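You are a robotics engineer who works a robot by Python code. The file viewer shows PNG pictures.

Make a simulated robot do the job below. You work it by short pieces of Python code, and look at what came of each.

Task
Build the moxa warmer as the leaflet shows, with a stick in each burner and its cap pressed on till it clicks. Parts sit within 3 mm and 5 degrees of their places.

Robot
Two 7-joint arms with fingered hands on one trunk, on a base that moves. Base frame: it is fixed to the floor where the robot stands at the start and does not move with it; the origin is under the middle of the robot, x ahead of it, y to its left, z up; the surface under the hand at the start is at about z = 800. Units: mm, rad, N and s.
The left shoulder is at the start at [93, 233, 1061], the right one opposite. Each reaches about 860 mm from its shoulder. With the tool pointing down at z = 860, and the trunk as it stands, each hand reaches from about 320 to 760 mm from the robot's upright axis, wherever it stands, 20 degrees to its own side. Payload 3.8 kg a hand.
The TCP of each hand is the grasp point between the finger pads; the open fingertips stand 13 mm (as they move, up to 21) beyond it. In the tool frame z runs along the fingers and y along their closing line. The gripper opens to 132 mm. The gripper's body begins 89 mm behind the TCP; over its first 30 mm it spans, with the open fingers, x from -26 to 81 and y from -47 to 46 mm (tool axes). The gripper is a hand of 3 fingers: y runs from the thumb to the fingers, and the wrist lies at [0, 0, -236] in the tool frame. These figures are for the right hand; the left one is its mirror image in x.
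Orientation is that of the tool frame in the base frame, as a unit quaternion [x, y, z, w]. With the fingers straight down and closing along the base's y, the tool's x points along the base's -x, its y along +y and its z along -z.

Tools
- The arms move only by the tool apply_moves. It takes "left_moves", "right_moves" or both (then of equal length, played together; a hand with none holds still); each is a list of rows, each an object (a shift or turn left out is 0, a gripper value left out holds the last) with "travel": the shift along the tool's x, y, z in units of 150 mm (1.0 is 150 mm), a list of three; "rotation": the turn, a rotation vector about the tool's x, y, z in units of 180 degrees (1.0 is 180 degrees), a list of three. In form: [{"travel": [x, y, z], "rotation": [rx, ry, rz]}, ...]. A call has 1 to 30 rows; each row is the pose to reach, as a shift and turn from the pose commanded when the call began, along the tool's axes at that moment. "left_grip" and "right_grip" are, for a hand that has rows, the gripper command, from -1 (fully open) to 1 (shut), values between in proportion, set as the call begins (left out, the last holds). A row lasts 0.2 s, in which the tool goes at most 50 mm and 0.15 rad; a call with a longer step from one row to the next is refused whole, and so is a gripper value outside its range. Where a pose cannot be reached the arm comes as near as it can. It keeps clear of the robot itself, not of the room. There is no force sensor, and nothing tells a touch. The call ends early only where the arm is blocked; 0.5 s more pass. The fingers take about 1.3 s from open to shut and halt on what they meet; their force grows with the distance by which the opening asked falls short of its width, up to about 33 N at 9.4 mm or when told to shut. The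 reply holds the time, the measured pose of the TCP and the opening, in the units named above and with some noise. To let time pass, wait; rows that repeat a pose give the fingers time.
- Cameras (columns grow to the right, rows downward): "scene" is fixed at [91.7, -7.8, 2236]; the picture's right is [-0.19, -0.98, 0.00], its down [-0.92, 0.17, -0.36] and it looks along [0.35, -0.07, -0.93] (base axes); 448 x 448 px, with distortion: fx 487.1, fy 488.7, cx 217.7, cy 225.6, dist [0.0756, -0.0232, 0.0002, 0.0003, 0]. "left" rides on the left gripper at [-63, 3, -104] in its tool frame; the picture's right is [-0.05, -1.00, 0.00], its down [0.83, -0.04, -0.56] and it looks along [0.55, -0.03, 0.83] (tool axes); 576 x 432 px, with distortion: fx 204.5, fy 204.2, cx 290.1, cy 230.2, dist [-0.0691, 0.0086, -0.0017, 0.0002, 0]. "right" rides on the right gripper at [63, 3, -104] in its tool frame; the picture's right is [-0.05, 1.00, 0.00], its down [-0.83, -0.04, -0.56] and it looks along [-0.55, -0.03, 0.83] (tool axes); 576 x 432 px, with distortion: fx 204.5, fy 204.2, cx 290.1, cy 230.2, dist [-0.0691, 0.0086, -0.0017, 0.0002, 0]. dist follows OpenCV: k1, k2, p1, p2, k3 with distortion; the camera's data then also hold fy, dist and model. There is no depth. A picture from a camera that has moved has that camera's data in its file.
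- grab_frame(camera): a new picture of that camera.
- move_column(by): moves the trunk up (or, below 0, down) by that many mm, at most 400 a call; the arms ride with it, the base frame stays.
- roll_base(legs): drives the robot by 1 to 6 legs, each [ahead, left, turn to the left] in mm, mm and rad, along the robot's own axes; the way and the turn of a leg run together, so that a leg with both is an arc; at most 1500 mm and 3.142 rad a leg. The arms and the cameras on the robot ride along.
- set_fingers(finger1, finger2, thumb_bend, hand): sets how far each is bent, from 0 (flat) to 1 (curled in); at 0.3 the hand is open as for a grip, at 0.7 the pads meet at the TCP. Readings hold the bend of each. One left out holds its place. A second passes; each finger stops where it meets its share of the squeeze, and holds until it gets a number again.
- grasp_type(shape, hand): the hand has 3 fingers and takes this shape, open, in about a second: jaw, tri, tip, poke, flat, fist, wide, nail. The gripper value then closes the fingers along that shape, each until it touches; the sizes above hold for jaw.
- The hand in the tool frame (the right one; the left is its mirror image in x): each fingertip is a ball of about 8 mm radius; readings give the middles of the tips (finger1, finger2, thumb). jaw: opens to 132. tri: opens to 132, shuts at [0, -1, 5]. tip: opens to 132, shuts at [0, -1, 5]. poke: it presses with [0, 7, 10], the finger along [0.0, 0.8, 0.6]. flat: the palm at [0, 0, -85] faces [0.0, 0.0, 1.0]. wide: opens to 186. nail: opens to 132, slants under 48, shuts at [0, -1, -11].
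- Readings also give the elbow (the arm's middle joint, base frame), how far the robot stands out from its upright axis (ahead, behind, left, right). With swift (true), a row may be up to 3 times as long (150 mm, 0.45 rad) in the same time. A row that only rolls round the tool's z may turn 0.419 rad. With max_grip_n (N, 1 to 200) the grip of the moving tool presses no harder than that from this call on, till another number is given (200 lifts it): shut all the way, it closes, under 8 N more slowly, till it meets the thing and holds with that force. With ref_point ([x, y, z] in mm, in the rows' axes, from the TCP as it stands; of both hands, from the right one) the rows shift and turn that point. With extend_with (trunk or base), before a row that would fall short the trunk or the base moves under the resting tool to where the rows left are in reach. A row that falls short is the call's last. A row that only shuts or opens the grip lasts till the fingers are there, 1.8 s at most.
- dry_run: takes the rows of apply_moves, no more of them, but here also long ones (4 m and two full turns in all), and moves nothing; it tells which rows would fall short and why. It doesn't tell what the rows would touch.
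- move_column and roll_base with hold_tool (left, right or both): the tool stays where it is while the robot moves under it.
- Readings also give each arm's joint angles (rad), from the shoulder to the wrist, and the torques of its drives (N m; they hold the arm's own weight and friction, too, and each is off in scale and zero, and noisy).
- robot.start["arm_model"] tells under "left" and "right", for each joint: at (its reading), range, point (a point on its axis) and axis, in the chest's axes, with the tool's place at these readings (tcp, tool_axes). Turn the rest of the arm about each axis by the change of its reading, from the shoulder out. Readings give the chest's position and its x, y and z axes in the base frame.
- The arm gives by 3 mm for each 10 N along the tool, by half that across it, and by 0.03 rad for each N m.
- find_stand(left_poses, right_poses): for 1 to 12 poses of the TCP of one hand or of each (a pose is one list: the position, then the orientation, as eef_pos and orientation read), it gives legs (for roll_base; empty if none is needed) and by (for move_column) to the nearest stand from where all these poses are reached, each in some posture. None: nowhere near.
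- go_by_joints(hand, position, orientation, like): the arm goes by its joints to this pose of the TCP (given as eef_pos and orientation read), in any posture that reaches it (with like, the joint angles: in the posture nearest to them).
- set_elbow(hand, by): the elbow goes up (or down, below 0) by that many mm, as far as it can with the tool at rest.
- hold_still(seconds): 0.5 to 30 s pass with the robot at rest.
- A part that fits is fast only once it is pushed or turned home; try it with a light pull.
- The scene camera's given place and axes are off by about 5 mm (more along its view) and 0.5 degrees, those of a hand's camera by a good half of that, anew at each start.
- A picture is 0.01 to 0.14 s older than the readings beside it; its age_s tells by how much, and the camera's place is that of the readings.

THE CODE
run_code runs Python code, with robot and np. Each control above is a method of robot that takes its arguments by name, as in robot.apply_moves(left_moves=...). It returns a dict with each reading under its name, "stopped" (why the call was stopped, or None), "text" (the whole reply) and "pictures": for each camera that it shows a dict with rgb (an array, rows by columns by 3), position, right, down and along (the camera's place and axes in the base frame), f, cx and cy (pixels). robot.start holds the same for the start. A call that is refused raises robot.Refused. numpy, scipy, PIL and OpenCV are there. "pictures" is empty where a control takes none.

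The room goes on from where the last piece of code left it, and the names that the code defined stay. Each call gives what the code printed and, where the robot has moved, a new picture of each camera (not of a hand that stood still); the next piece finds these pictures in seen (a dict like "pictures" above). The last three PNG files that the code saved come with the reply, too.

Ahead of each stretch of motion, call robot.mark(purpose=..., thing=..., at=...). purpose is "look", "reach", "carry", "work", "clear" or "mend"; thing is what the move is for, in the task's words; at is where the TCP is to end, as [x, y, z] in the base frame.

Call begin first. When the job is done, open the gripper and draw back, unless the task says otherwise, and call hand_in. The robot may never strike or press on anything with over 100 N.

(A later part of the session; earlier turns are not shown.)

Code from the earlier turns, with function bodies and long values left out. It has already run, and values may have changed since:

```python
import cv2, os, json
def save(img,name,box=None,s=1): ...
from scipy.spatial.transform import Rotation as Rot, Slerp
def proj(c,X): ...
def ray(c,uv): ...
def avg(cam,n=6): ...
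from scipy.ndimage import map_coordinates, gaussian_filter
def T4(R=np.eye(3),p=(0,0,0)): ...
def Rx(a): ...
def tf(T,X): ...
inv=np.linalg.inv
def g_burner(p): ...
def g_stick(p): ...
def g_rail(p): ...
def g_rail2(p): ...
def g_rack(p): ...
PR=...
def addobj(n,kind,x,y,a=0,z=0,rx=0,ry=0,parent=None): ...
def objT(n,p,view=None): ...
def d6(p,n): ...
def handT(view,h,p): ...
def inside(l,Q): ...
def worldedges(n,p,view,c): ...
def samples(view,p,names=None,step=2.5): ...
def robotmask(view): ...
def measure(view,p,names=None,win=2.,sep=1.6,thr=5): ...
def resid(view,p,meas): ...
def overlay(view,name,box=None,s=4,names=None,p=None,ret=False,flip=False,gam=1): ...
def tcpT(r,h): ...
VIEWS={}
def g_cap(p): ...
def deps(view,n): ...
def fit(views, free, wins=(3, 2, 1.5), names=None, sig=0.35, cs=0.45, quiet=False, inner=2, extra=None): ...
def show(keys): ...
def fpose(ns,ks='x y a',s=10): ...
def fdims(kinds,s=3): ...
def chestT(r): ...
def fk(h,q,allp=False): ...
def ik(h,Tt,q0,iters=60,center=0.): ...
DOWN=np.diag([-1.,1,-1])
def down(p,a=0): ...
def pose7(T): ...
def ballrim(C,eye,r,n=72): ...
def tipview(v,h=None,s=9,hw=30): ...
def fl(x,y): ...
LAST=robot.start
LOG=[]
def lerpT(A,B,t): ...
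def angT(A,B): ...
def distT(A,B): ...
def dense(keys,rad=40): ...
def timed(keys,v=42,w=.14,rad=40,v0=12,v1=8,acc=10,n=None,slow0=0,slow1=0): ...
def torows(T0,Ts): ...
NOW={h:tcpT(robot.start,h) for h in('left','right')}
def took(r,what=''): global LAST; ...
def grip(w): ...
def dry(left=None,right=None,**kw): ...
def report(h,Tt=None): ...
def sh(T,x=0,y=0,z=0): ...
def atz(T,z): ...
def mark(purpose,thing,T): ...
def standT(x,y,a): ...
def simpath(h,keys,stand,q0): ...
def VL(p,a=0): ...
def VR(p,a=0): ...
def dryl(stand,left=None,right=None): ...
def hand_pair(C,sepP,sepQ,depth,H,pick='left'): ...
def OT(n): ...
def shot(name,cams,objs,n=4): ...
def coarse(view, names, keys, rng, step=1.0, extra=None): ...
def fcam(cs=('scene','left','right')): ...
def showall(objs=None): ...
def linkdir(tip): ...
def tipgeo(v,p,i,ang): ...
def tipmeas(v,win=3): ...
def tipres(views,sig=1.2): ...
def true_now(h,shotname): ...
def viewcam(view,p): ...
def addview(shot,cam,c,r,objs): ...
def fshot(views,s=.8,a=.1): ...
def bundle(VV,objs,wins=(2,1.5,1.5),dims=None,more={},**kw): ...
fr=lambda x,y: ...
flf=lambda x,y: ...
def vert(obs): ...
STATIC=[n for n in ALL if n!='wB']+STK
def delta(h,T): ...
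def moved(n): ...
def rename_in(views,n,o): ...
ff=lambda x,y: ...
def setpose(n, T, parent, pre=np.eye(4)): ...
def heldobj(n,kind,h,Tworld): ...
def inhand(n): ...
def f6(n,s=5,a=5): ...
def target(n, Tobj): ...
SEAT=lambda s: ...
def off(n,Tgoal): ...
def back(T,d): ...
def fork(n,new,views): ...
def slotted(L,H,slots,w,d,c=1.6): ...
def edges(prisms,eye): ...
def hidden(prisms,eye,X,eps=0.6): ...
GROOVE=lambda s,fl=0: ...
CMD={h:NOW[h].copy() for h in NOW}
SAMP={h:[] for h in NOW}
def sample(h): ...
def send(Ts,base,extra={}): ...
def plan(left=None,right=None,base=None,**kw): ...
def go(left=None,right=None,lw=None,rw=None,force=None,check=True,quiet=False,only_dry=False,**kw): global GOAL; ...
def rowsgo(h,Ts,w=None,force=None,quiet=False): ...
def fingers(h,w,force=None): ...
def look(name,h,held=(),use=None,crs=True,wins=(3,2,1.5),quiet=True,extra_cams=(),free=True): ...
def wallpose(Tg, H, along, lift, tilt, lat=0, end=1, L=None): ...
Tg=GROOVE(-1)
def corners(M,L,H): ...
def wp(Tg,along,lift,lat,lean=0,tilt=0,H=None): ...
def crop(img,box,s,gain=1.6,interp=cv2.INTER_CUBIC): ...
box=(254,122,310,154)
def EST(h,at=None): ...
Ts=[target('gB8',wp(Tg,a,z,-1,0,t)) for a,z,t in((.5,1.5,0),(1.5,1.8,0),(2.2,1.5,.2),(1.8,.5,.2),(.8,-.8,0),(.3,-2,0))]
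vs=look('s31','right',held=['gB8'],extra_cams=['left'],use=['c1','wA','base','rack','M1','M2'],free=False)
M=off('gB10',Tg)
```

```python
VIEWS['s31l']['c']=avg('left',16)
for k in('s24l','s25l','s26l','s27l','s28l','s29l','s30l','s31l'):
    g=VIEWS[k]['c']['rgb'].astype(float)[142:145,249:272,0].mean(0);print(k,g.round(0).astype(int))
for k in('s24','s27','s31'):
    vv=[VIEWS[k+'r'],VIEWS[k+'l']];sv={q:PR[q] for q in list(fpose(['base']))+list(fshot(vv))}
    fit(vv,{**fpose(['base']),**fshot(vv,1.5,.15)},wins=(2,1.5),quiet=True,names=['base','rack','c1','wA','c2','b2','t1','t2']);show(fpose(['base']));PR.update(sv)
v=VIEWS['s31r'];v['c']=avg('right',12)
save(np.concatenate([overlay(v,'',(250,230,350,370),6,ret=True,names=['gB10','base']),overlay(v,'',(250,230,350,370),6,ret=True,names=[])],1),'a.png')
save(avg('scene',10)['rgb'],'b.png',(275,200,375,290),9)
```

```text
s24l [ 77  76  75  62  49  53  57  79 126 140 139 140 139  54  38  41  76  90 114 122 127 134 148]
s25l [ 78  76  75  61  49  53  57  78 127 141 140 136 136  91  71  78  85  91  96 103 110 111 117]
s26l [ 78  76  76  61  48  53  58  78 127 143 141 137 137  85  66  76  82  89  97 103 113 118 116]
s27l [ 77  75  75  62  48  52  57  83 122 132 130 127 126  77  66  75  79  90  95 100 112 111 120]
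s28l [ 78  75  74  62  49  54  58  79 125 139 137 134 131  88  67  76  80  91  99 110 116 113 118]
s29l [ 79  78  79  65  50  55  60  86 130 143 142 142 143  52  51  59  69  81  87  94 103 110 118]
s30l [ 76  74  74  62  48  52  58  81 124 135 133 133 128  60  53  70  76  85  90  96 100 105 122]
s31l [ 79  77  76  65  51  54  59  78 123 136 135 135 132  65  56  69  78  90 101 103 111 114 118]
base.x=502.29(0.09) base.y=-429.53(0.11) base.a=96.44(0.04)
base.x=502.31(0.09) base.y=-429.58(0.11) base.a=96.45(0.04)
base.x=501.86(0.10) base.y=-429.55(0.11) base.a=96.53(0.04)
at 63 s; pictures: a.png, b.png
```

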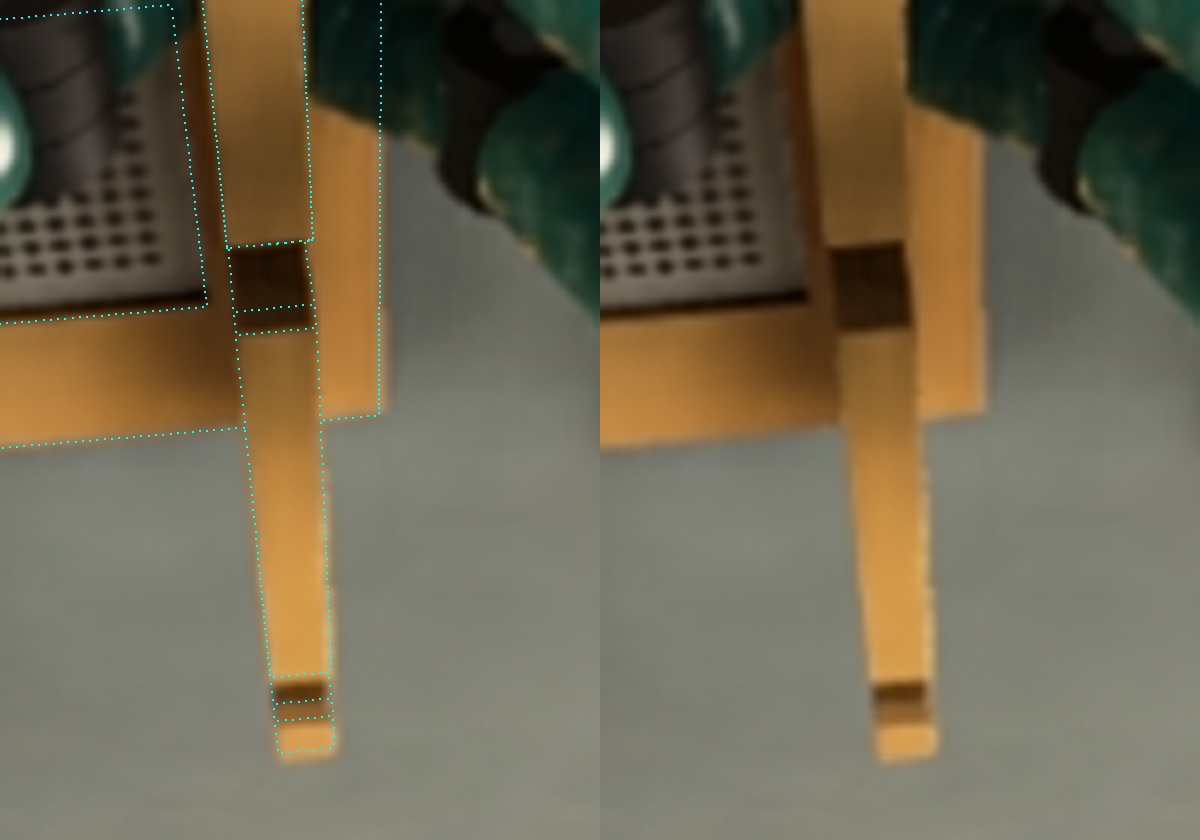

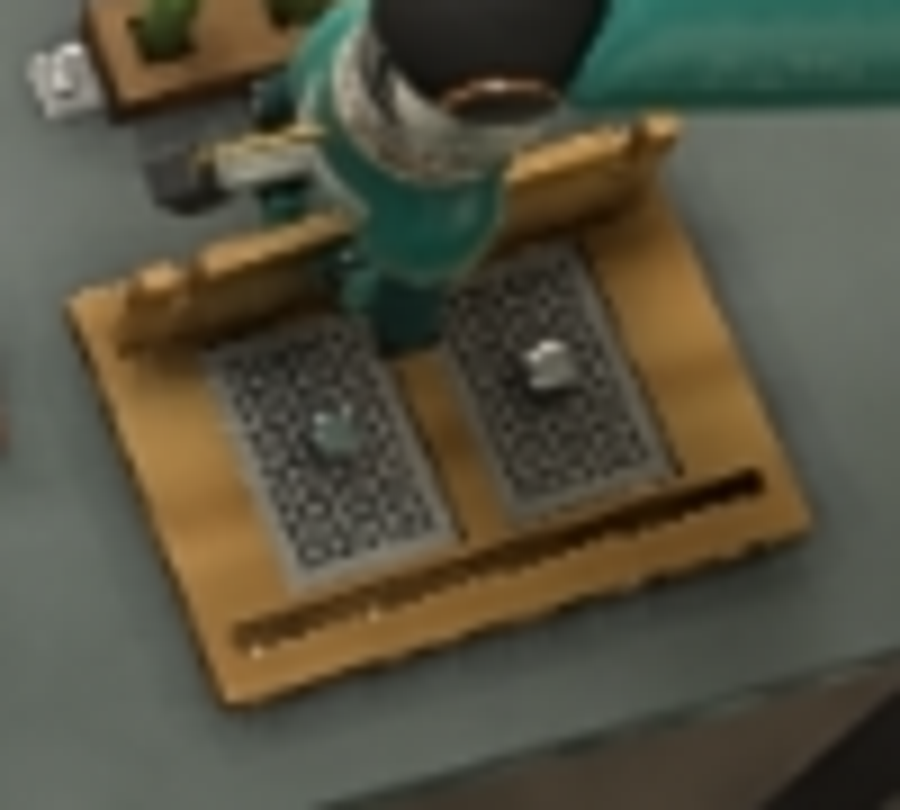

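```python
def profile_edges(v,n):
    # positions of the top-edge features along the wall, picture against model
    c=viewcam(v,PR);T=objT(n,PR,v);xs=np.arange(-100,100,.1)
    u=proj(c,tf(T,np.stack([xs,np.full_like(xs,PR['lH']/2),0*xs],1)));g=cv2.remap(c['rgb'].astype(np.float32),u[None,:,0].astype(np.float32),u[None,:,1].astype(np.float32),cv2.INTER_CUBIC)[0]
    ds=np.gradient(np.r_[0,np.cumsum(np.linalg.norm(np.diff(u,axis=0),axis=1))]);gr=np.linalg.norm(np.gradient(gaussian_filter(g,(3,0)),axis=0),axis=1)/ds
    from scipy.signal import find_peaks
    pk=find_peaks(gr,height=9,distance=12)[0];print(n,[(round(xs[i],1),int(gr[i])) for i in pk])
for k,n in(('s26r','gB5'),('s27r','gB6'),('s29r','gB8'),('s30r','gB9'),('s31r','gB10')): profile_edges(VIEWS[k],n)
print(PR['lL'],PR['lS'],PR['lw'],PR['lH'])
```

```text
gB5 [(np.float64(-96.3), 20), (np.float64(-94.4), 42), (np.float64(-84.7), 51), (np.float64(-83.4), 47), (np.float64(-81.2), 15), (np.float64(-77.8), 36), (np.float64(-72.5), 93), (np.float64(-69.5), 11), (np.float64(-19.0), 9), (np.float64(-5.9), 59), (np.float64(5.7), 61), (np.float64(72.2), 26), (np.float64(74.5), 23), (np.float64(78.7), 20), (np.float64(82.7), 24), (np.float64(84.0), 15), (np.float64(93.5), 24), (np.float64(95.0), 10), (np.float64(98.7), 32)]
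gB6 [(np.float64(-96.8), 17), (np.float64(-94.5), 37), (np.float64(-84.8), 42), (np.float64(-83.5), 45), (np.float64(-81.6), 20), (np.float64(-77.8), 35), (np.float64(-72.6), 102), (np.float64(-69.7), 12), (np.float64(-5.9), 62), (np.float64(5.7), 73), (np.float64(72.2), 28), (np.float64(74.3), 20), (np.float64(78.8), 22), (np.float64(82.7), 33), (np.float64(84.0), 12), (np.float64(93.5), 25), (np.float64(98.8), 33)]
gB8 [(np.float64(-96.5), 18), (np.float64(-94.7), 36), (np.float64(-93.1), 34), (np.float64(-91.2), 16), (np.float64(-83.9), 58), (np.float64(-80.3), 9), (np.float64(-76.8), 44), (np.float64(-72.6), 122), (np.float64(-5.7), 53), (np.float64(6.0), 61), (np.float64(72.3), 30), (np.float64(74.3), 22), (np.float64(78.0), 20), (np.float64(82.6), 26), (np.float64(84.0), 21), (np.float64(93.5), 27), (np.float64(94.9), 11), (np.float64(99.5), 29)]
gB9 [(np.float64(-98.4), 19), (np.float64(-96.4), 37), (np.float64(-95.2), 33), (np.float64(-86.1), 57), (np.float64(-82.2), 10), (np.float64(-79.3), 38), (np.float64(-74.3), 93), (np.float64(-5.8), 51), (np.float64(5.9), 59), (np.float64(72.4), 31), (np.float64(74.5), 18), (np.float64(77.3), 19), (np.float64(82.6), 31), (np.float64(84.1), 20), (np.float64(93.5), 28), (np.float64(94.8), 11), (np.float64(97.7), 33)]
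gB10 [(np.float64(-97.9), 25), (np.float64(-96.2), 40), (np.float64(-94.7), 29), (np.float64(-85.9), 65), (np.float64(-84.1), 18), (np.float64(-80.0), 43), (np.float64(-74.1), 100), (np.float64(-71.2), 12), (np.float64(-6.0), 55), (np.float64(5.8), 54), (np.float64(72.4), 31), (np.float64(74.5), 18), (np.float64(77.2), 20), (np.float64(82.6), 30), (np.float64(84.1), 22), (np.float64(93.5), 28), (np.float64(94.8), 12), (np.float64(97.2), 32)]
190.2279194380217 78.14058707544015 8.712160990710025 66.15243863524948
at 63 s; pictures: none, as the robot has not moved
```

```python
PR['base.x'],PR['base.y'],PR['base.a']=501.9,-429.55,96.5
Tg2=GROOVE(-1)
Ts=[target('gB8',wallpose(Tg,PR['lH'],a,z,t,-.8)) for a,z,t in((-.3,1.5,1.7),(-1.2,2,1.7),(-2.2,2,1.7),(-2.2,1.8,1.1),(-1.8,1.2,.4),(-1.2,0,0),(-.6,-1.8,0))]
r=rowsgo('right',Ts)
Tg=Tg2
vs=look('s32','right',held=['gB8'],extra_cams=['left'],use=['base','M1','M2'],free=False)
fork('gB8','gB11',vs)
fit(vs,f6('gB11'),wins=(5,5,4,3,2,1.5),names=['gB11']);show(f6('gB11'));M=off('gB11',Tg);corners(M,PR['lL'],PR['lH']);profile_edges(vs[0],'gB11')
save(np.concatenate([overlay(vs[1],'',(238,100,377,170),7,names=['gB11','base'],ret=True),overlay(vs[1],'',(238,100,377,170),7,names=[],ret=True)],0),'a.png')
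```

```text
t=64.4 right pos [ 553.6 -397.5  853.2] w 4.4 tips [[12.1, 8.8, 5.0], [-11.3, 9.9, 4.8], [0.8, -9.0, 2.6]] q [2.079, 1.265, -1.431, 2.169, 1.662, -1.433, 1.274] | err mm [0.41 1.94 2.09] deg [-0.17 -0.4  -0.23]
right true [ 553.01 -399.5   852.93] vs reading [-0.59 -2.   -0.27] vs aim [-0.18 -0.06  1.82] [-0.08 -0.44 -0.26] fit base:0.13 M1:0.52 M2:0.35
left true [ 547.75 -195.73 1001.1 ] vs reading [-0.45 -1.13  1.3 ] vs aim [-0.76 -0.94  0.25] [ 0.06 -0.13 -0.07] fit base:0.15 M1:0.16
s32r gB11:279/0.26
s32l gB11:100/0.14
gB11.x=-24.38(0.08) gB11.y=-0.15(0.13) gB11.z=13.63(0.13) gB11.a=-0.85(0.04) gB11.rx=3.23(0.22) gB11.ry=1.20(0.11)
gB11 vs goal: mm [-0.54  0.07 -0.66] deg [-0.83 -0.22  0.13]
bottom corners (along, height, lateral): [-0.46  0.29  0.18] [-0.46 -0.14 -0.53]
gB11 [(np.float64(-97.6), 10), (np.float64(-95.5), 30), (np.float64(-93.9), 39), (np.float64(-92.2), 24), (np.float64(-84.1), 58), (np.float64(-81.0), 14), (np.float64(-77.6), 31), (np.float64(-72.5), 94), (np.float64(-69.8), 12), (np.float64(-5.8), 55), (np.float64(5.8), 55), (np.float64(72.2), 23), (np.float64(74.2), 19), (np.float64(78.2), 17), (np.float64(82.6), 31), (np.float64(84.0), 20), (np.float64(93.5), 23), (np.float64(98.6), 32)]
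at 64 s; pictures: scene, a.png
```

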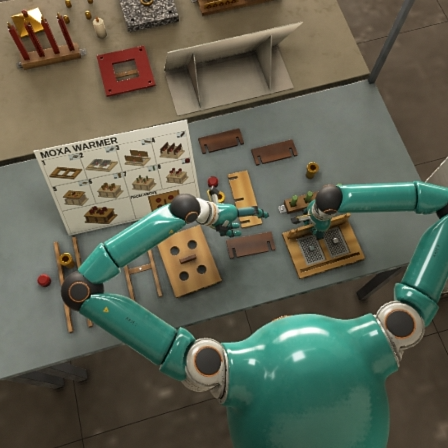

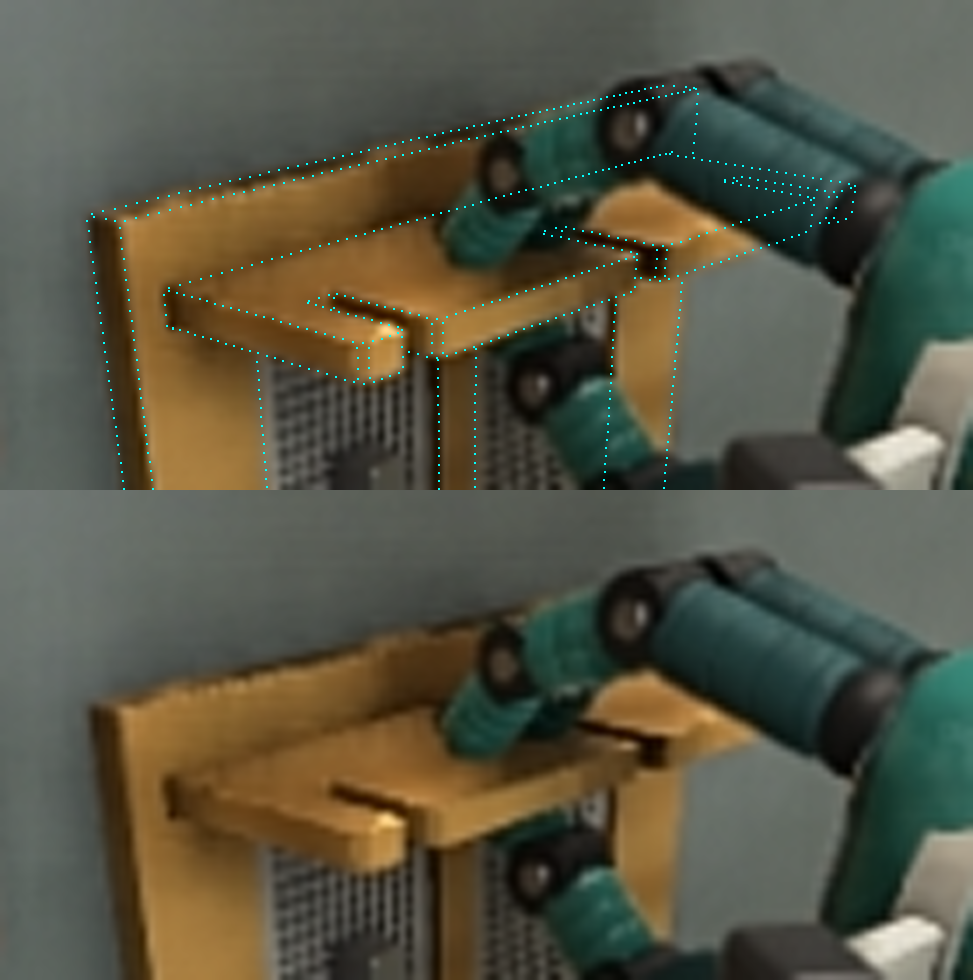

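```python
def refit_base(vs,names=('base','M1','M2'),others=('rack','c1','wA','c2','c3','b2','b1','lid','r2'),quiet=False):
    fit(vs,{**fpose(['base'],s=3),**fshot(vs,1.5,.15)},wins=(3,2,1.5),quiet=True,names=list(names)+list(others))
    if not quiet: show(fpose(['base']))
refit_base(vs)
for h,v in zip(('right','left'),vs): NOW[h]=handT(v,h,PR)
def place_static(n,kind,Tlocal,parent='base'):
    addobj(n,kind,0,0,parent=parent);setpose(n,Tlocal,parent,T4(Tlocal[:3,:3]));STATIC.append(n)
place_static('W1','long',inv(OT('base'))@GROOVE(-1))
mark('clear','long wall',sh(NOW['right'],z=45))
r=fingers('right',26)
GA=T4(DOWN,(-25.5,0.5,12.4-PR['t']/2))
G=OT('wA')@GA;H=sh(G,z=20)
mark('reach','second long wall',H)
keys=[atz(EST('right'),915),atz(H,900),H]
go(right=keys,only_dry=True,rad=30)
```

```text
base.x=502.57(0.09) base.y=-428.66(0.11) base.a=96.51(0.04)
t=65.5 right pos [ 553.3 -398.   852.8] w 26.4 tips [[11.6, 19.4, 4.8], [-11.8, 21.0, 5.6], [0.3, -21.9, 3.7]] q [2.079, 1.265, -1.431, 2.169, 1.662, -1.433, 1.274]
16 every row is in reach
right fingertips at the last pose, as now bent (base frame): [[666.0, -206.0, 829.0], [690.0, -204.0, 829.0], [679.0, -247.0, 830.0]]
at 66 s; pictures: scene, right
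```

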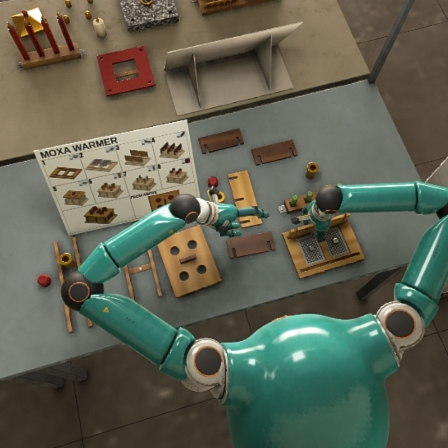

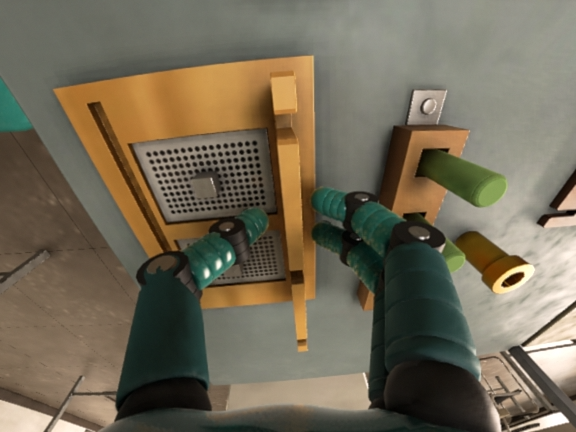

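```python
def intool(k,uv,x):
    v=VIEWS[k];c=viewcam(v,PR);Ti=inv(handT(v,v['cam'],PR));o=tf(Ti,c['position']);d=Ti[:3,:3]@ray(c,np.array(uv,float));return o+d*(x-o[0])/d[0]
print('w79 finger PIP',intool('s1l',(112,234),-23.5),'DIP',intool('s1l',(163,197),-22),'thumb PIP',intool('s1l',(438,270),-13),'DIP',intool('s1l',(385,225),-11))
print('  PIP outer rim',intool('s1l',(85,243),-23.5),intool('s1l',(466,285),-13))
print('w60 finger PIP',intool('s2l',(126,230),-23.5),'DIP',intool('s2l',(181,194),-22),'rim',intool('s2l',(99,238),-23.5),intool('s2l',(455,280),-13))
print('w32 finger PIP',intool('s5r',(424,233),23.5),'DIP',intool('s5r',(369,198),22),'rim',intool('s5r',(451,242),23.5),intool('s5r',(131,275),13),'DIP rim',intool('s5r',(385,202),22))
print('w4 finger PIP',intool('s23r',(396,232),23.5),'DIP',intool('s23r',(341,198),22),'rim',intool('s23r',(421,240),23.5),intool('s23r',(160,270),13),'DIP rim',intool('s23r',(357,202),22))
print(OT('b1')[:3,3],G[:3,3],(inv(G)@OT('b1'))[:3,3])
```

```text
w79 finger PIP [-23.5   54.04 -54.32] DIP [-22.    53.7  -23.11] thumb PIP [-13.   -57.32 -53.99] DIP [-11.   -50.86 -20.65]
  PIP outer rim [-23.5   59.03 -59.52] [-13.   -63.42 -61.13]
w60 finger PIP [-23.5   51.   -51.76] DIP [-22.    47.18 -19.26] rim [-23.5   56.63 -56.73] [-13.   -60.8  -58.85]
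w32 finger PIP [ 23.5   45.54 -47.87] DIP [ 22.    37.3  -16.96] rim [ 23.5   51.35 -53.26] [ 13.   -56.86 -52.03] DIP rim [ 22.    42.89 -21.59]
w4 finger PIP [ 23.5   36.63 -46.57] DIP [ 22.    24.74 -15.75] rim [ 23.5   42.57 -51.51] [ 13.   -46.69 -49.69] DIP rim [ 22.    30.83 -20.48]
[ 703.4  -142.17  801.  ] [ 678.78 -226.49  813.4 ] [-27.65  83.37  12.4 ]
at 66 s; pictures: none, as the robot has not moved
```

```python
GA=T4(DOWN,(-35,0.3,12.4-PR['t']/2))
G=OT('wA')@GA;H=sh(G,z=18)
mark('reach','second long wall',H)
r=go(right=[atz(EST('right'),915),atz(H,905),H],rw=77,rad=30)
v=look('s33','right',use=['c1','c2','c3','b2','rack','b1','k1','lid','wA'])
fit([v],fpose(['wA']),wins=(4,3,2,1.5),names=['wA']);show(fpose(['wA']))
overlay(v,'a.png',(0,0,576,432),2,flip=True)
```

```text
rows 16
t=69.2 right pos [ 669.5 -226.4  830.7] w 75.6 tips [[11.9, 46.1, 5.0], [-11.7, 45.6, 5.0], [-0.3, -46.8, 3.7]] q [2.114, 0.616, -1.403, 1.339, 1.672, -1.515, -0.422] | err mm [ 0.21  0.63 -0.7 ] deg [ 0.01 -0.34 -0.12]
right true [ 669.32 -226.69  831.64] vs reading [-0.18 -0.29  0.94] vs aim [0.03 0.35 0.23] [ 0.05 -0.29 -0.09] fit wA:0.24 c1:0.22 c2:0.28 c3:0.21 b2:0.55 k1:0.43 rack:0.27
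s33r wA:423/0.15
wA.x=704.00(0.05) wA.y=-226.05(0.05) wA.a=2.10(0.04)
a.png box (0, 0, 576, 432) s 2
at 69 s; pictures: scene, right, a.png
```

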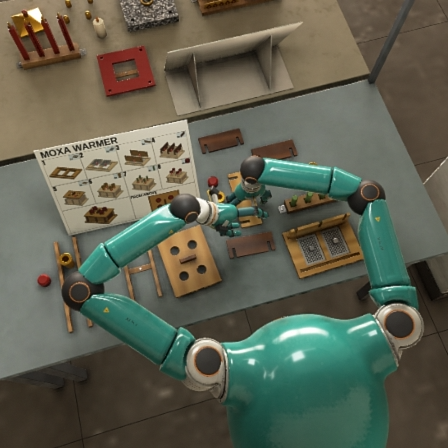

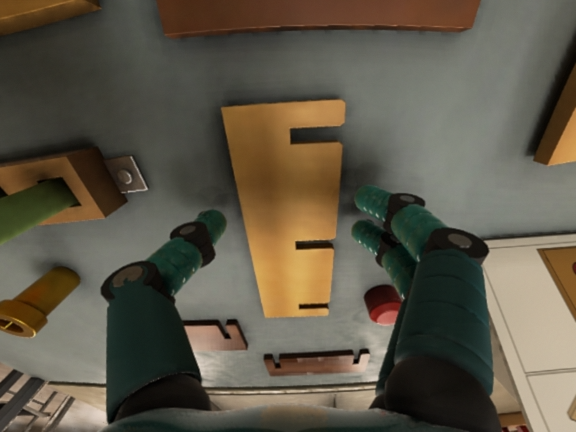

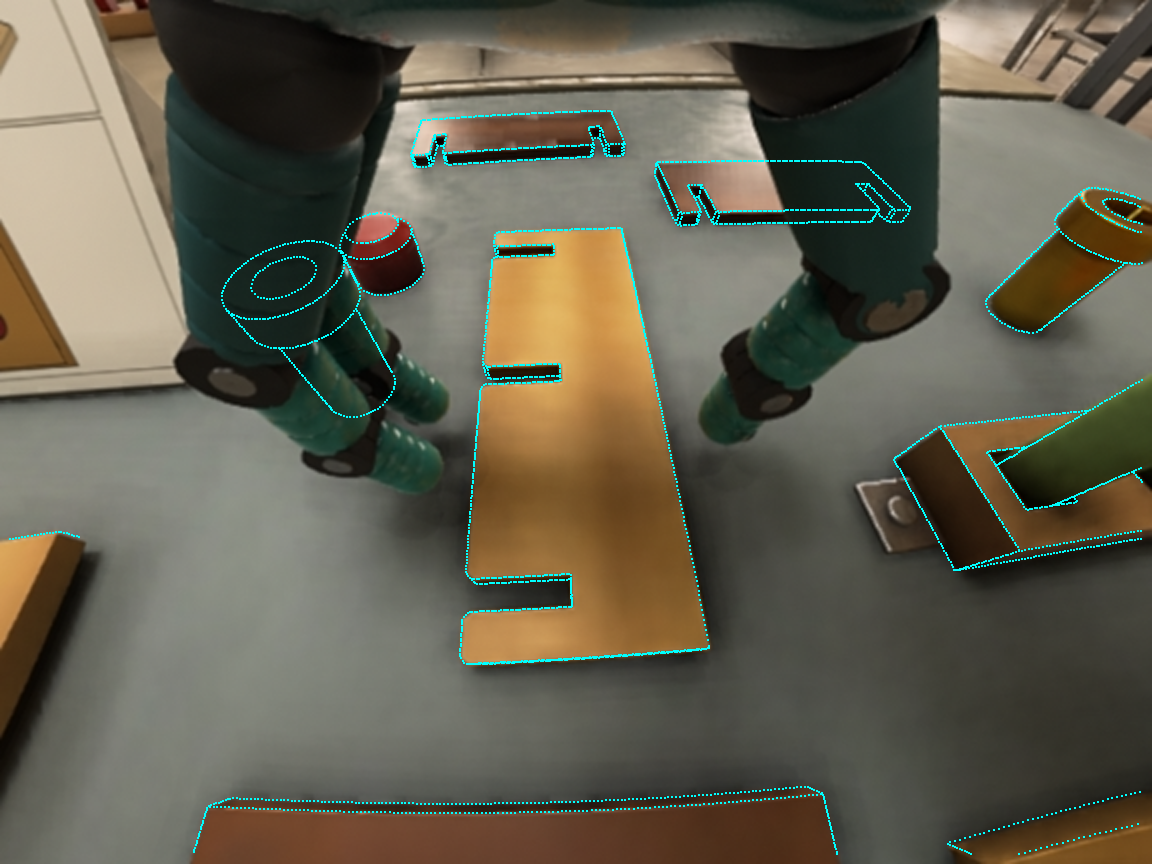

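```python
GA=T4(DOWN,(-35,0.3,11.8-PR['t']/2))@T4(Rx(-.6))
G=OT('wA')@GA
mark('reach','second long wall',G)
r=go(right=[G],v=8,v0=7,v1=4)
v=look('s34','right',use=['c1','c2','c3','rack','k1','lid','wA'],free=False);delta('right',G)
M=inv(NOW['right'])@OT('wA');print(M[:3,3]);print([x[1]['right_joint torques'] for x in LOG[-2:]])
```

```text
rows 3
t=70.2 right pos [ 668.8 -226.   813.6] w 75.5 tips [[11.9, 46.1, 5.0], [-11.7, 45.6, 5.0], [-0.3, -46.8, 3.7]] q [2.08, 0.616, -1.405, 1.346, 1.655, -1.487, -0.422] | err mm [-0.22  1.03  0.8 ] deg [ 0.09 -0.01 -0.27]
right true [ 667.93 -227.27  814.06] vs reading [-0.87 -1.27  0.46] vs aim [-1.09 -0.24  1.26] [ 0.06  0.05 -0.21] fit wA:0.19 c1:0.22 c2:0.24 c3:0.24 k1:0.28 rack:0.24
right to go: mm [ 1.09  0.24 -1.26] deg [-0.06 -0.05  0.21]
[-36.1   -0.07   9.06]
[[13.42, 8.2, 5.1, -1.51, -0.15, 0.0, 0.1], [13.04, 7.54, 4.73, -0.92, -0.06, 0.09, 0.03]]
at 70 s; pictures: scene, right
```

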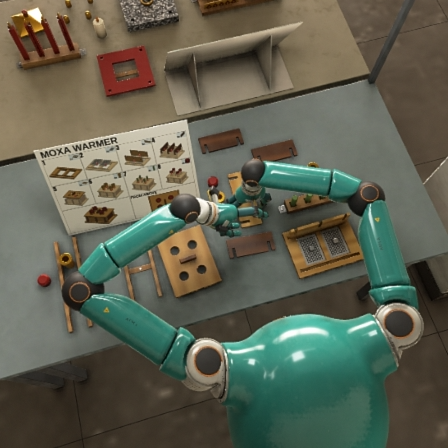

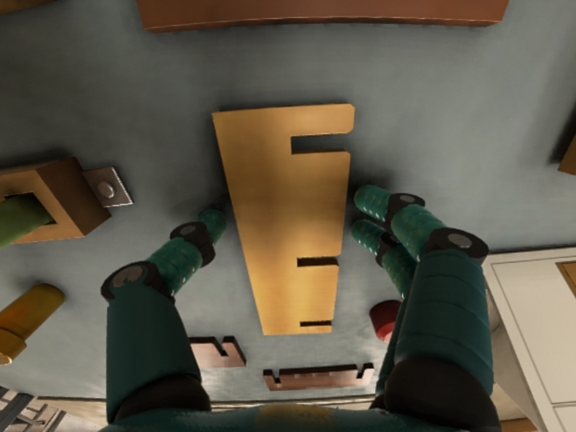

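```python
T=OT('wA');r=fingers('right',0,16)
STATIC.remove('wA');heldobj('hA','long','right',T)
v=look('s35','right',held=['hA'],use=['c1','c2','c3','rack','k1','lid'],free=False)
fit([v],f6('hA'),wins=(4,3,2,1.5),names=['hA']);show(f6('hA'));print(OT('hA')[:3,3],r['right_bend'])
overlay(v,'a.png',(150,90,430,350),3.5,flip=True,names=['hA'])
```

```text
t=70.9 right pos [ 668.8 -226.1  813.8] w 64.0 tips [[12.9, 40.1, 5.3], [-11.9, 40.5, 4.7], [0.5, -41.6, 3.3]] q [2.08, 0.616, -1.405, 1.346, 1.655, -1.489, -0.422]
right true [ 667.8  -227.22  814.17] vs reading [-1.   -1.12  0.37] vs aim [-1.22 -0.19  1.37] [-0.09  0.01 -0.22] fit c1:0.22 c2:0.20 c3:0.22 k1:0.18 rack:0.20
s35r hA:465/0.15
hA.x=-36.17(0.05) hA.y=-0.57(0.05) hA.z=9.47(0.09) hA.a=-0.29(0.04) hA.rx=0.09(0.26) hA.ry=-0.05(0.06)
[ 703.96 -226.52  804.69] [0.51, 0.51, 0.5]
a.png box (150, 90, 430, 350) s 3.5
at 71 s; pictures: scene, right, a.png
```

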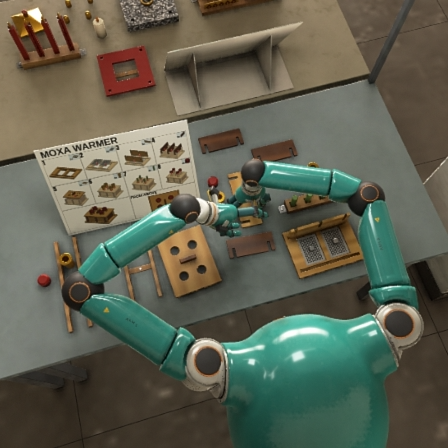

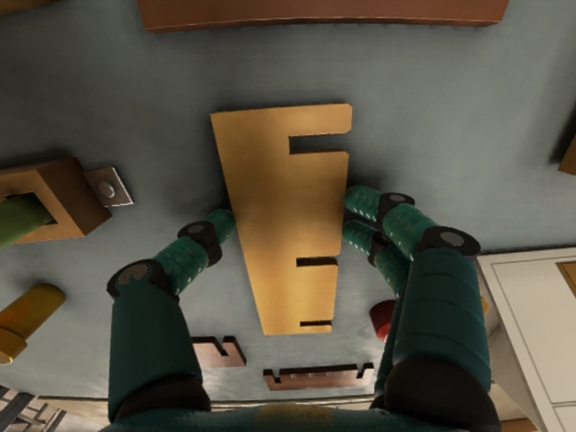

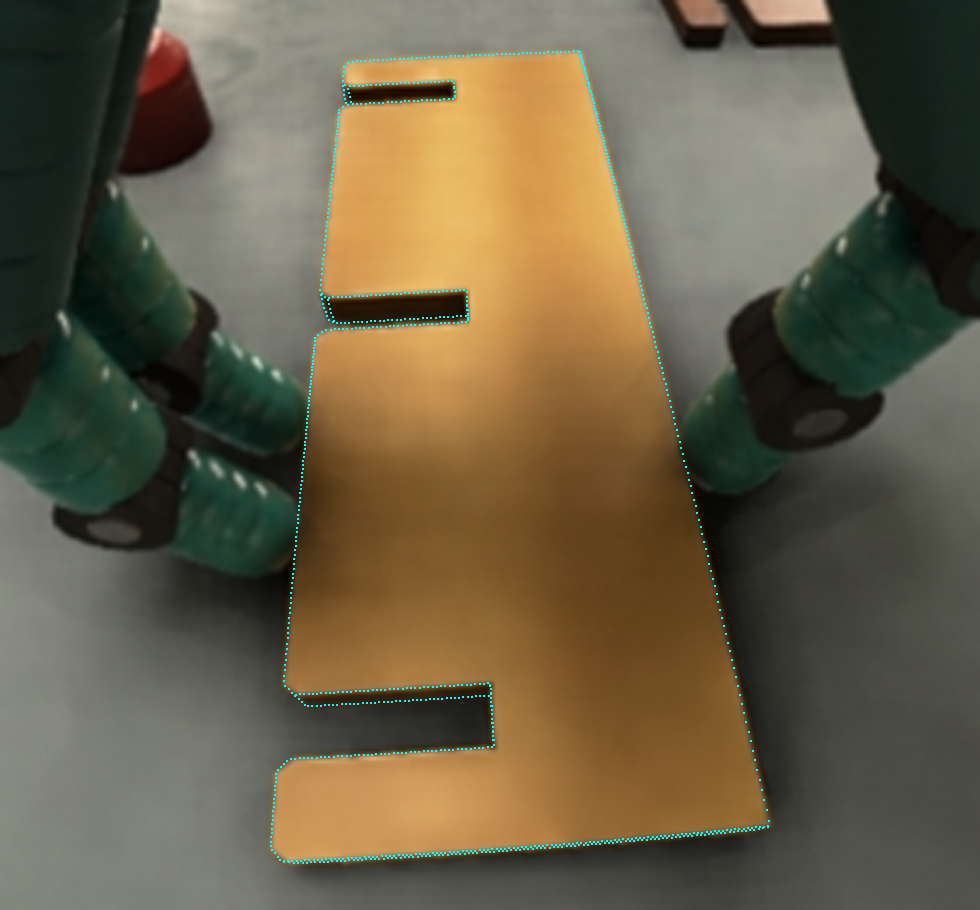

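```python
def squeeze(h,force,n=3):
    keep=dict(NOW);r=took(robot.apply_moves(**{h+'_moves':[dict(travel=[0,0,0])]*n,h+'_grip':1.0,'max_grip_n':force}),'grip');NOW.update(keep);report(h);return r
r=squeeze('right',26)
v=look('s36','right',held=['hA'],use=['c1','c2','c3','rack','k1','lid'],free=False)
fit([v],f6('hA'),wins=(4,3,2,1.5),names=['hA']);show(f6('hA'));print(OT('hA')[:3,3],r['right_bend'],r['right_joint torques'])
```

```text
t=72.0 right pos [ 669.1 -226.2  819.7] w 47.0 tips [[12.8, 31.2, 4.7], [-11.6, 31.8, 3.7], [-0.1, -30.1, 2.5]] q [2.087, 0.618, -1.401, 1.346, 1.656, -1.491, -0.422]
right true [ 668.26 -226.58  819.21] vs reading [-0.84 -0.38 -0.49] vs aim [-0.75  0.45  6.41] [ 0.13 -0.21 -0.21] fit c1:0.20 c2:0.23 c3:0.19 k1:0.20 rack:0.21
s36r hA:381/0.27
hA.x=-35.57(0.08) hA.y=-2.64(0.07) hA.z=11.79(0.15) hA.a=-0.51(0.05) hA.rx=-9.37(0.37) hA.ry=-0.22(0.12)
[ 703.94 -227.89  807.52] [0.56, 0.56, 0.56] [9.06, 5.68, 2.49, -0.56, -0.01, 0.04, 0.01]
at 72 s; pictures: scene, right
```

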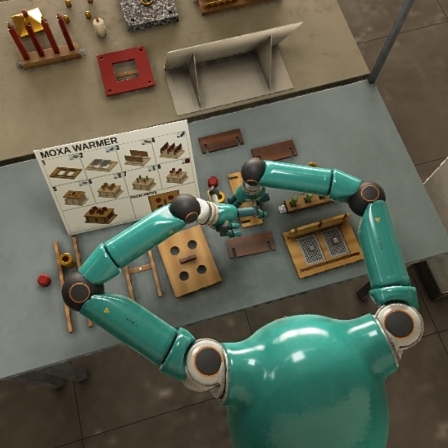

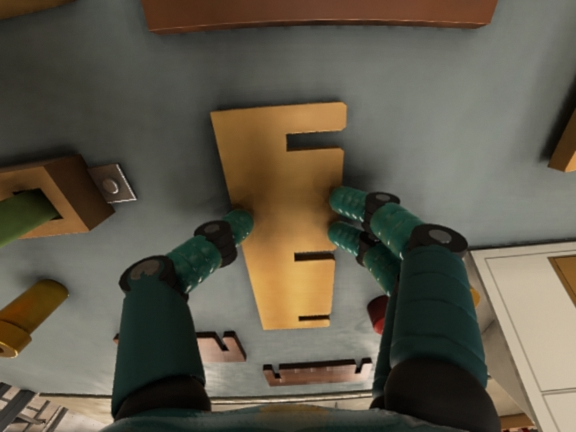

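```python
o=moved('wA');rename_in([v for k,v in VIEWS.items()],'wA',o);STATIC.append('wA')
v=VIEWS['s36r'];v['objs']=list(STATIC);PR['wA.y']-=1.5
fit([v],fpose(['wA']),wins=(4,3,2,1.5),names=['wA']);show(fpose(['wA']))
print((inv(NOW['right'])@OT('wA'))[:3,3])
overlay(v,'a.png',(150,90,430,350),3.5,flip=True,names=['wA'],gam=.7)
cl=avg('left',10);save((255*(cl['rgb']/255.)**.7).astype(np.uint8),'b.png',(100,0,400,160),4)
print(LAST['text'])
```

```text
s36r wA:412/0.18
wA.x=703.93(0.04) wA.y=-227.12(0.05) wA.a=2.50(0.04)
[-35.57  -1.9   14.35]
a.png box (150, 90, 430, 350) s 3.5
time: 72.0
left_eef_pos: [547.5, -194.7, 999.8]
left_orientation: [0.004, 0.924, -0.383, 0.001]
left_grip_width: 82.7
left_shape: jaw
left_bend: [0.45, 0.45, 0.45]
left_fingertips: [[-11.5, 49.8, 5.0], [11.8, 49.4, 4.3], [0.0, -51.2, 3.0]]
left_joint angles: [2.046, 1.407, -1.15, 2.086, -0.929, 0.963, -0.487]
left_joint torques: [16.16, 1.61, 5.64, -2.01, 0.39, -0.71, -0.07]
left_elbow: [408.3, 230.7, 1126.9]
right_eef_pos: [669.1, -226.2, 819.7]
right_orientation: [-0.016, 1.0, 0.007, 0.002]
right_grip_width: 47.0
right_shape: jaw
right_bend: [0.56, 0.56, 0.56]
right_fingertips: [[12.8, 31.2, 4.7], [-11.6, 31.8, 3.7], [-0.1, -30.1, 2.5]]
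right_joint angles: [2.087, 0.618, -1.401, 1.346, 1.656, -1.491, -0.422]
right_joint torques: [9.06, 5.68, 2.49, -0.56, -0.01, 0.04, 0.01]
right_elbow: [530.1, -496.3, 1071.3]
right joints allow a turn about the tool's z of: [3.491, -2.443]
trunk travel left (down, up): [-350.0, 131.0]
robot x, y, heading: [108.6, -237.0, 0.003]
stands out: [605.0, 280.0, 535.0, 322.0]
chest position: [157.2, -237.6, 1047.1]
chest axes: [[0.8723, 0.0028, -0.489], [-0.0032, 1.0, 0.0001], [0.489, 0.0015, 0.8723]]
at 72 s; pictures: a.png, b.png
```

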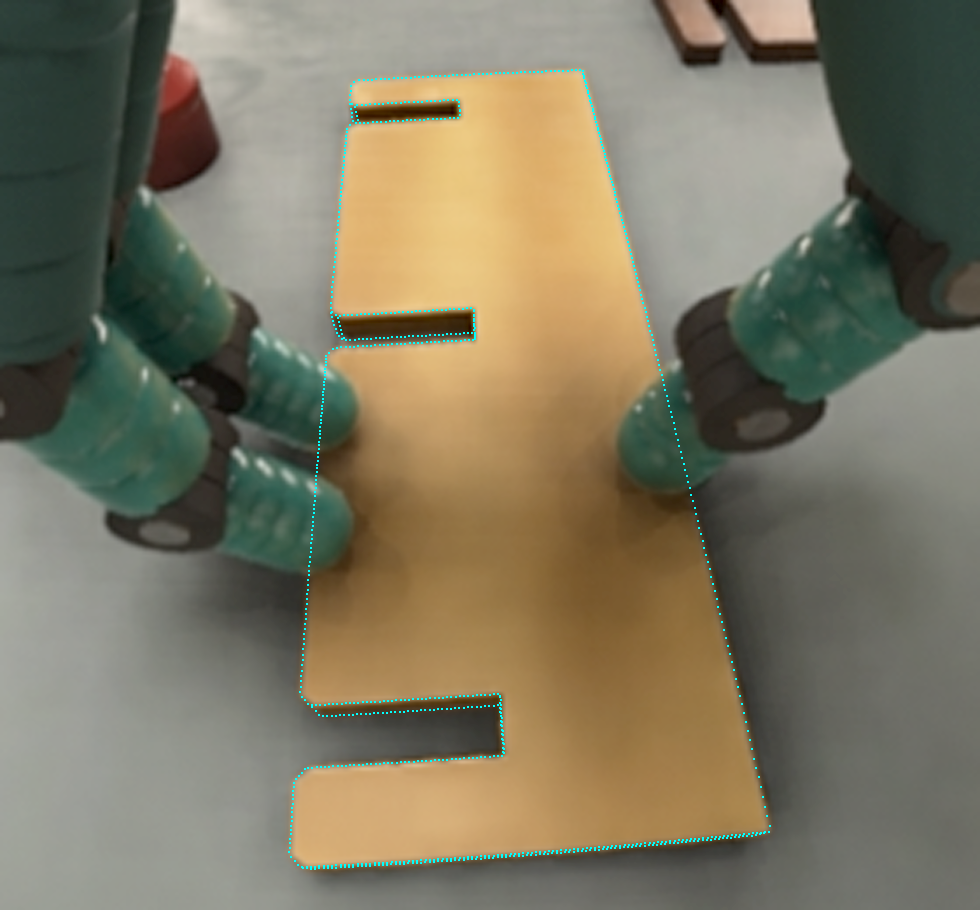

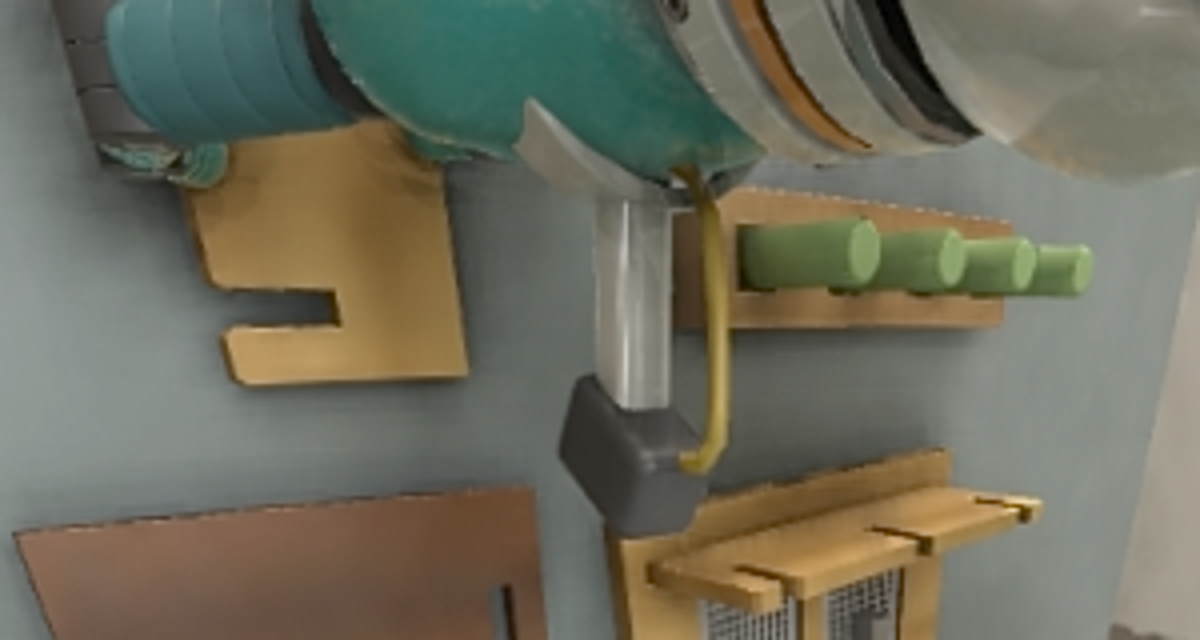

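```python
GA=T4(DOWN,(-22,0.3,11.5-PR['t']/2))@T4(Rx(-1.0))
G=OT('wA')@GA
mark('mend','second long wall',G)
E=EST('right')
r=rowsgo('right',[atz(E,822),atz(lerpT(E,G,.3),827),atz(lerpT(E,G,.8),828),atz(G,827)],w=76)
v=look('s37','right',use=['c1','c2','c3','rack','k1','lid'])
fit([v],fpose(['wA']),wins=(4,3,2,1.5),names=['wA']);show(fpose(['wA']))
G=OT('wA')@GA
r=go(right=[G],v=8,v0=7,v1=4)
v=look('s38','right',use=['c1','c2','c3','rack','k1','lid','wA'],free=False)
M=inv(NOW['right'])@OT('wA');print(M[:3,3]);print([x[1]['right_joint torques'] for x in LOG[-2:]])
```

```text
t=73.3 right pos [ 682.5 -226.8  826.9] w 76.5 tips [[12.6, 45.9, 4.9], [-11.4, 46.6, 4.6], [-0.3, -46.9, 4.4]] q [2.094, 0.6, -1.388, 1.272, 1.667, -1.513, -0.483] | err mm [ 0.57  0.98 -0.1 ] deg [ 0.03  0.1  -0.21]
right true [ 681.71 -226.85  826.56] vs reading [-0.79 -0.05 -0.34] vs aim [-0.21  0.91 -0.43] [-0.07  0.12 -0.06] fit c2:0.23 c3:0.22 k1:0.22 rack:0.23
s37r wA:415/0.15
wA.x=703.38(0.03) wA.y=-226.87(0.04) wA.a=2.36(0.04)
rows 2
t=73.9 right pos [ 681.2 -229.3  814.7] w 76.1 tips [[12.6, 45.9, 4.9], [-11.4, 46.6, 4.6], [-0.3, -46.9, 4.4]] q [2.075, 0.599, -1.393, 1.283, 1.649, -1.496, -0.478] | err mm [-0.19 -1.82  2.2 ] deg [-0.08 -0.02 -0.06]
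right true [ 680.57 -227.54  814.61] vs reading [-0.63  1.76 -0.09] vs aim [-0.81 -0.08  2.12] [-0.05  0.07  0.09] fit c2:0.23 c3:0.20 k1:0.23 rack:0.19 wA:0.13
[-22.83  -0.47   9.61]
[[14.6, 6.99, 4.88, -1.65, 0.06, -0.16, -0.05], [12.77, 6.58, 4.04, -1.83, -0.15, -0.13, -0.08]]
at 74 s; pictures: scene, right
```

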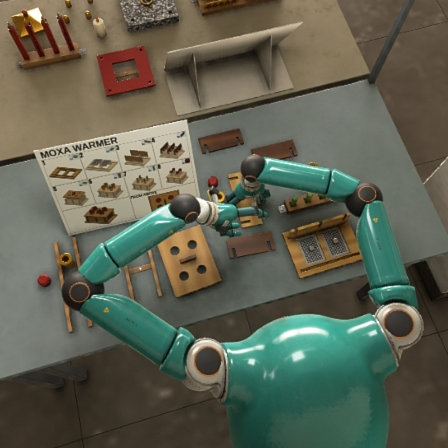

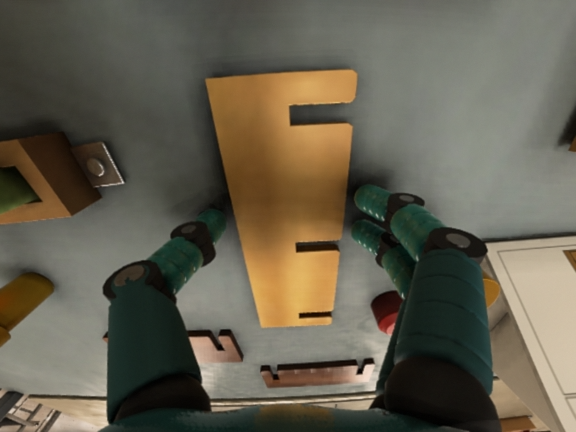

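```python
T=OT('wA');r=fingers('right',61.5,10)
STATIC.remove('wA');heldobj('hA2','long','right',T)
v=look('s39','right',held=['hA2'],use=['c1','c2','c3','rack','k1','lid'],free=False)
fit([v],f6('hA2'),wins=(4,3,2,1.5),names=['hA2']);show(f6('hA2'));print(r['right_joint torques'])
r=rowsgo('right',[sh(G,z=-2.5),sh(G,z=-5),sh(G,z=-5)])
v=look('s40','right',held=['hA2'],use=['c1','c2','c3','rack','k1','lid'],free=False)
fit([v],f6('hA2'),wins=(4,3,2,1.5),names=['hA2']);show(f6('hA2'));print(r['right_joint torques'])
overlay(v,'a.png',(150,130,430,300),4,flip=True,names=[],gam=.7)
```

```text
t=74.8 right pos [ 681.3 -229.5  813.9] w 64.4 tips [[12.2, 38.3, 5.4], [-12.4, 39.6, 5.3], [0.5, -43.0, 3.7]] q [2.075, 0.599, -1.395, 1.279, 1.649, -1.499, -0.478]
right true [ 680.89 -228.83  814.29] vs reading [-0.41  0.67  0.39] vs aim [-0.5  -1.37  1.8 ] [-0.39  0.03  0.07] fit c2:0.21 c3:0.21 k1:0.14 rack:0.24
s39r hA2:431/0.12
hA2.x=-22.79(0.03) hA2.y=-1.76(0.05) hA2.z=9.49(0.07) hA2.a=-0.88(0.04) hA2.rx=-0.38(0.25) hA2.ry=-0.07(0.06)
[13.25, 6.01, 4.72, -1.11, 0.09, 0.35, 0.03]
t=75.9 right pos [ 680.9 -228.3  812.8] w 62.0 tips [[11.9, 37.3, 4.4], [-12.7, 37.0, 4.5], [0.0, -42.2, 3.3]] q [2.066, 0.59, -1.405, 1.271, 1.648, -1.485, -0.482] | err mm [-0.49 -0.82  5.3 ] deg [-0.31 -0.14  0.05]
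right true [ 680.95 -227.52  813.9 ] vs reading [0.05 0.78 1.1 ] vs aim [-0.46  0.04  6.37] [-0.34 -0.1   0.04] fit c2:0.23 c3:0.20 k1:0.11 rack:0.21
s40r hA2:423/0.12
hA2.x=-22.79(0.03) hA2.y=-2.55(0.05) hA2.z=9.16(0.07) hA2.a=-0.82(0.03) hA2.rx=-0.34(0.24) hA2.ry=0.06(0.06)
[9.61, 4.67, 2.3, -1.22, -0.04, 0.24, -0.03]
a.png box (150, 130, 430, 300) s 4
at 76 s; pictures: scene, right, a.png
```

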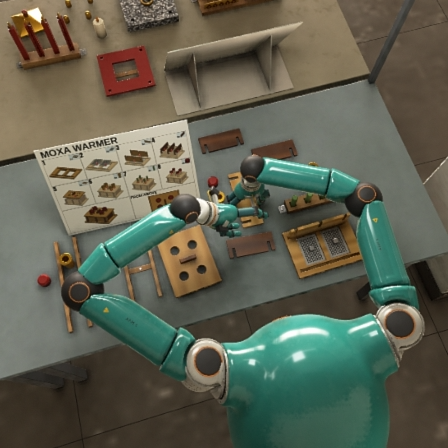

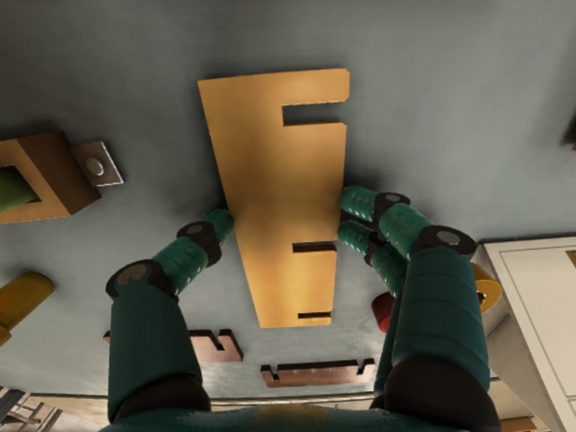

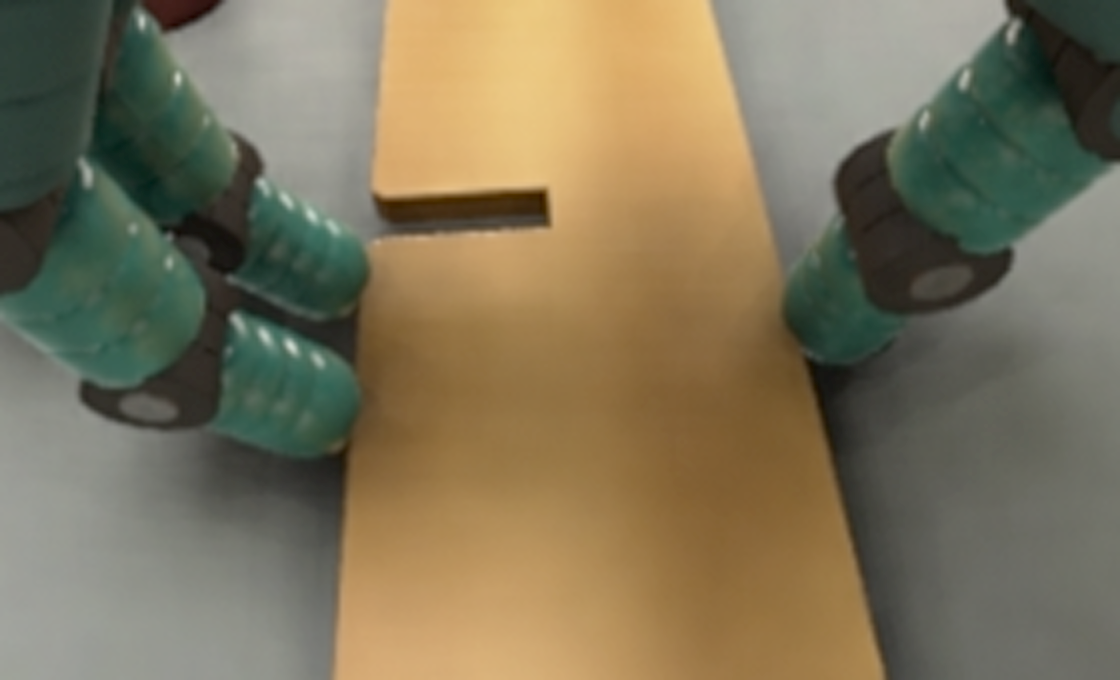

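```python
r=rowsgo('right',[sh(G,z=z) for z in(-2,1,3,6,10,10)])
v=look('s41','right',held=['hA2'],use=['c1','c2','c3','rack','k1','lid'])
fit([v],f6('hA2'),wins=(6,5,4,3,2,1.5),names=['hA2']);show(f6('hA2'));print(OT('hA2')[:3,3],r['right_bend'])
overlay(v,'a.png',(150,50,430,350),3,flip=True,names=['hA2'],gam=.7)
```

```text
t=77.6 right pos [ 680.5 -226.3  823.8] w 60.8 tips [[11.8, 38.5, 4.7], [-11.4, 37.9, 4.9], [0.1, -39.4, 3.7]] q [2.077, 0.593, -1.391, 1.271, 1.658, -1.503, -0.483] | err mm [-0.89  1.18  1.3 ] deg [-0.09  0.09  0.05]
right true [ 681.28 -226.58  823.83] vs reading [ 0.78 -0.28  0.03] vs aim [-0.07  0.75  1.38] [-0.08  0.08  0.08] fit c2:0.24 c3:0.20 k1:0.17 rack:0.23
s41r hA2:388/0.24
hA2.x=-22.09(0.04) hA2.y=-2.26(0.06) hA2.z=16.84(0.13) hA2.a=-0.39(0.05) hA2.rx=-8.76(0.35) hA2.ry=-0.44(0.11)
[ 703.4  -227.64  806.92] [0.52, 0.52, 0.51]
a.png box (150, 50, 430, 350) s 3
at 78 s; pictures: scene, right, a.png
```

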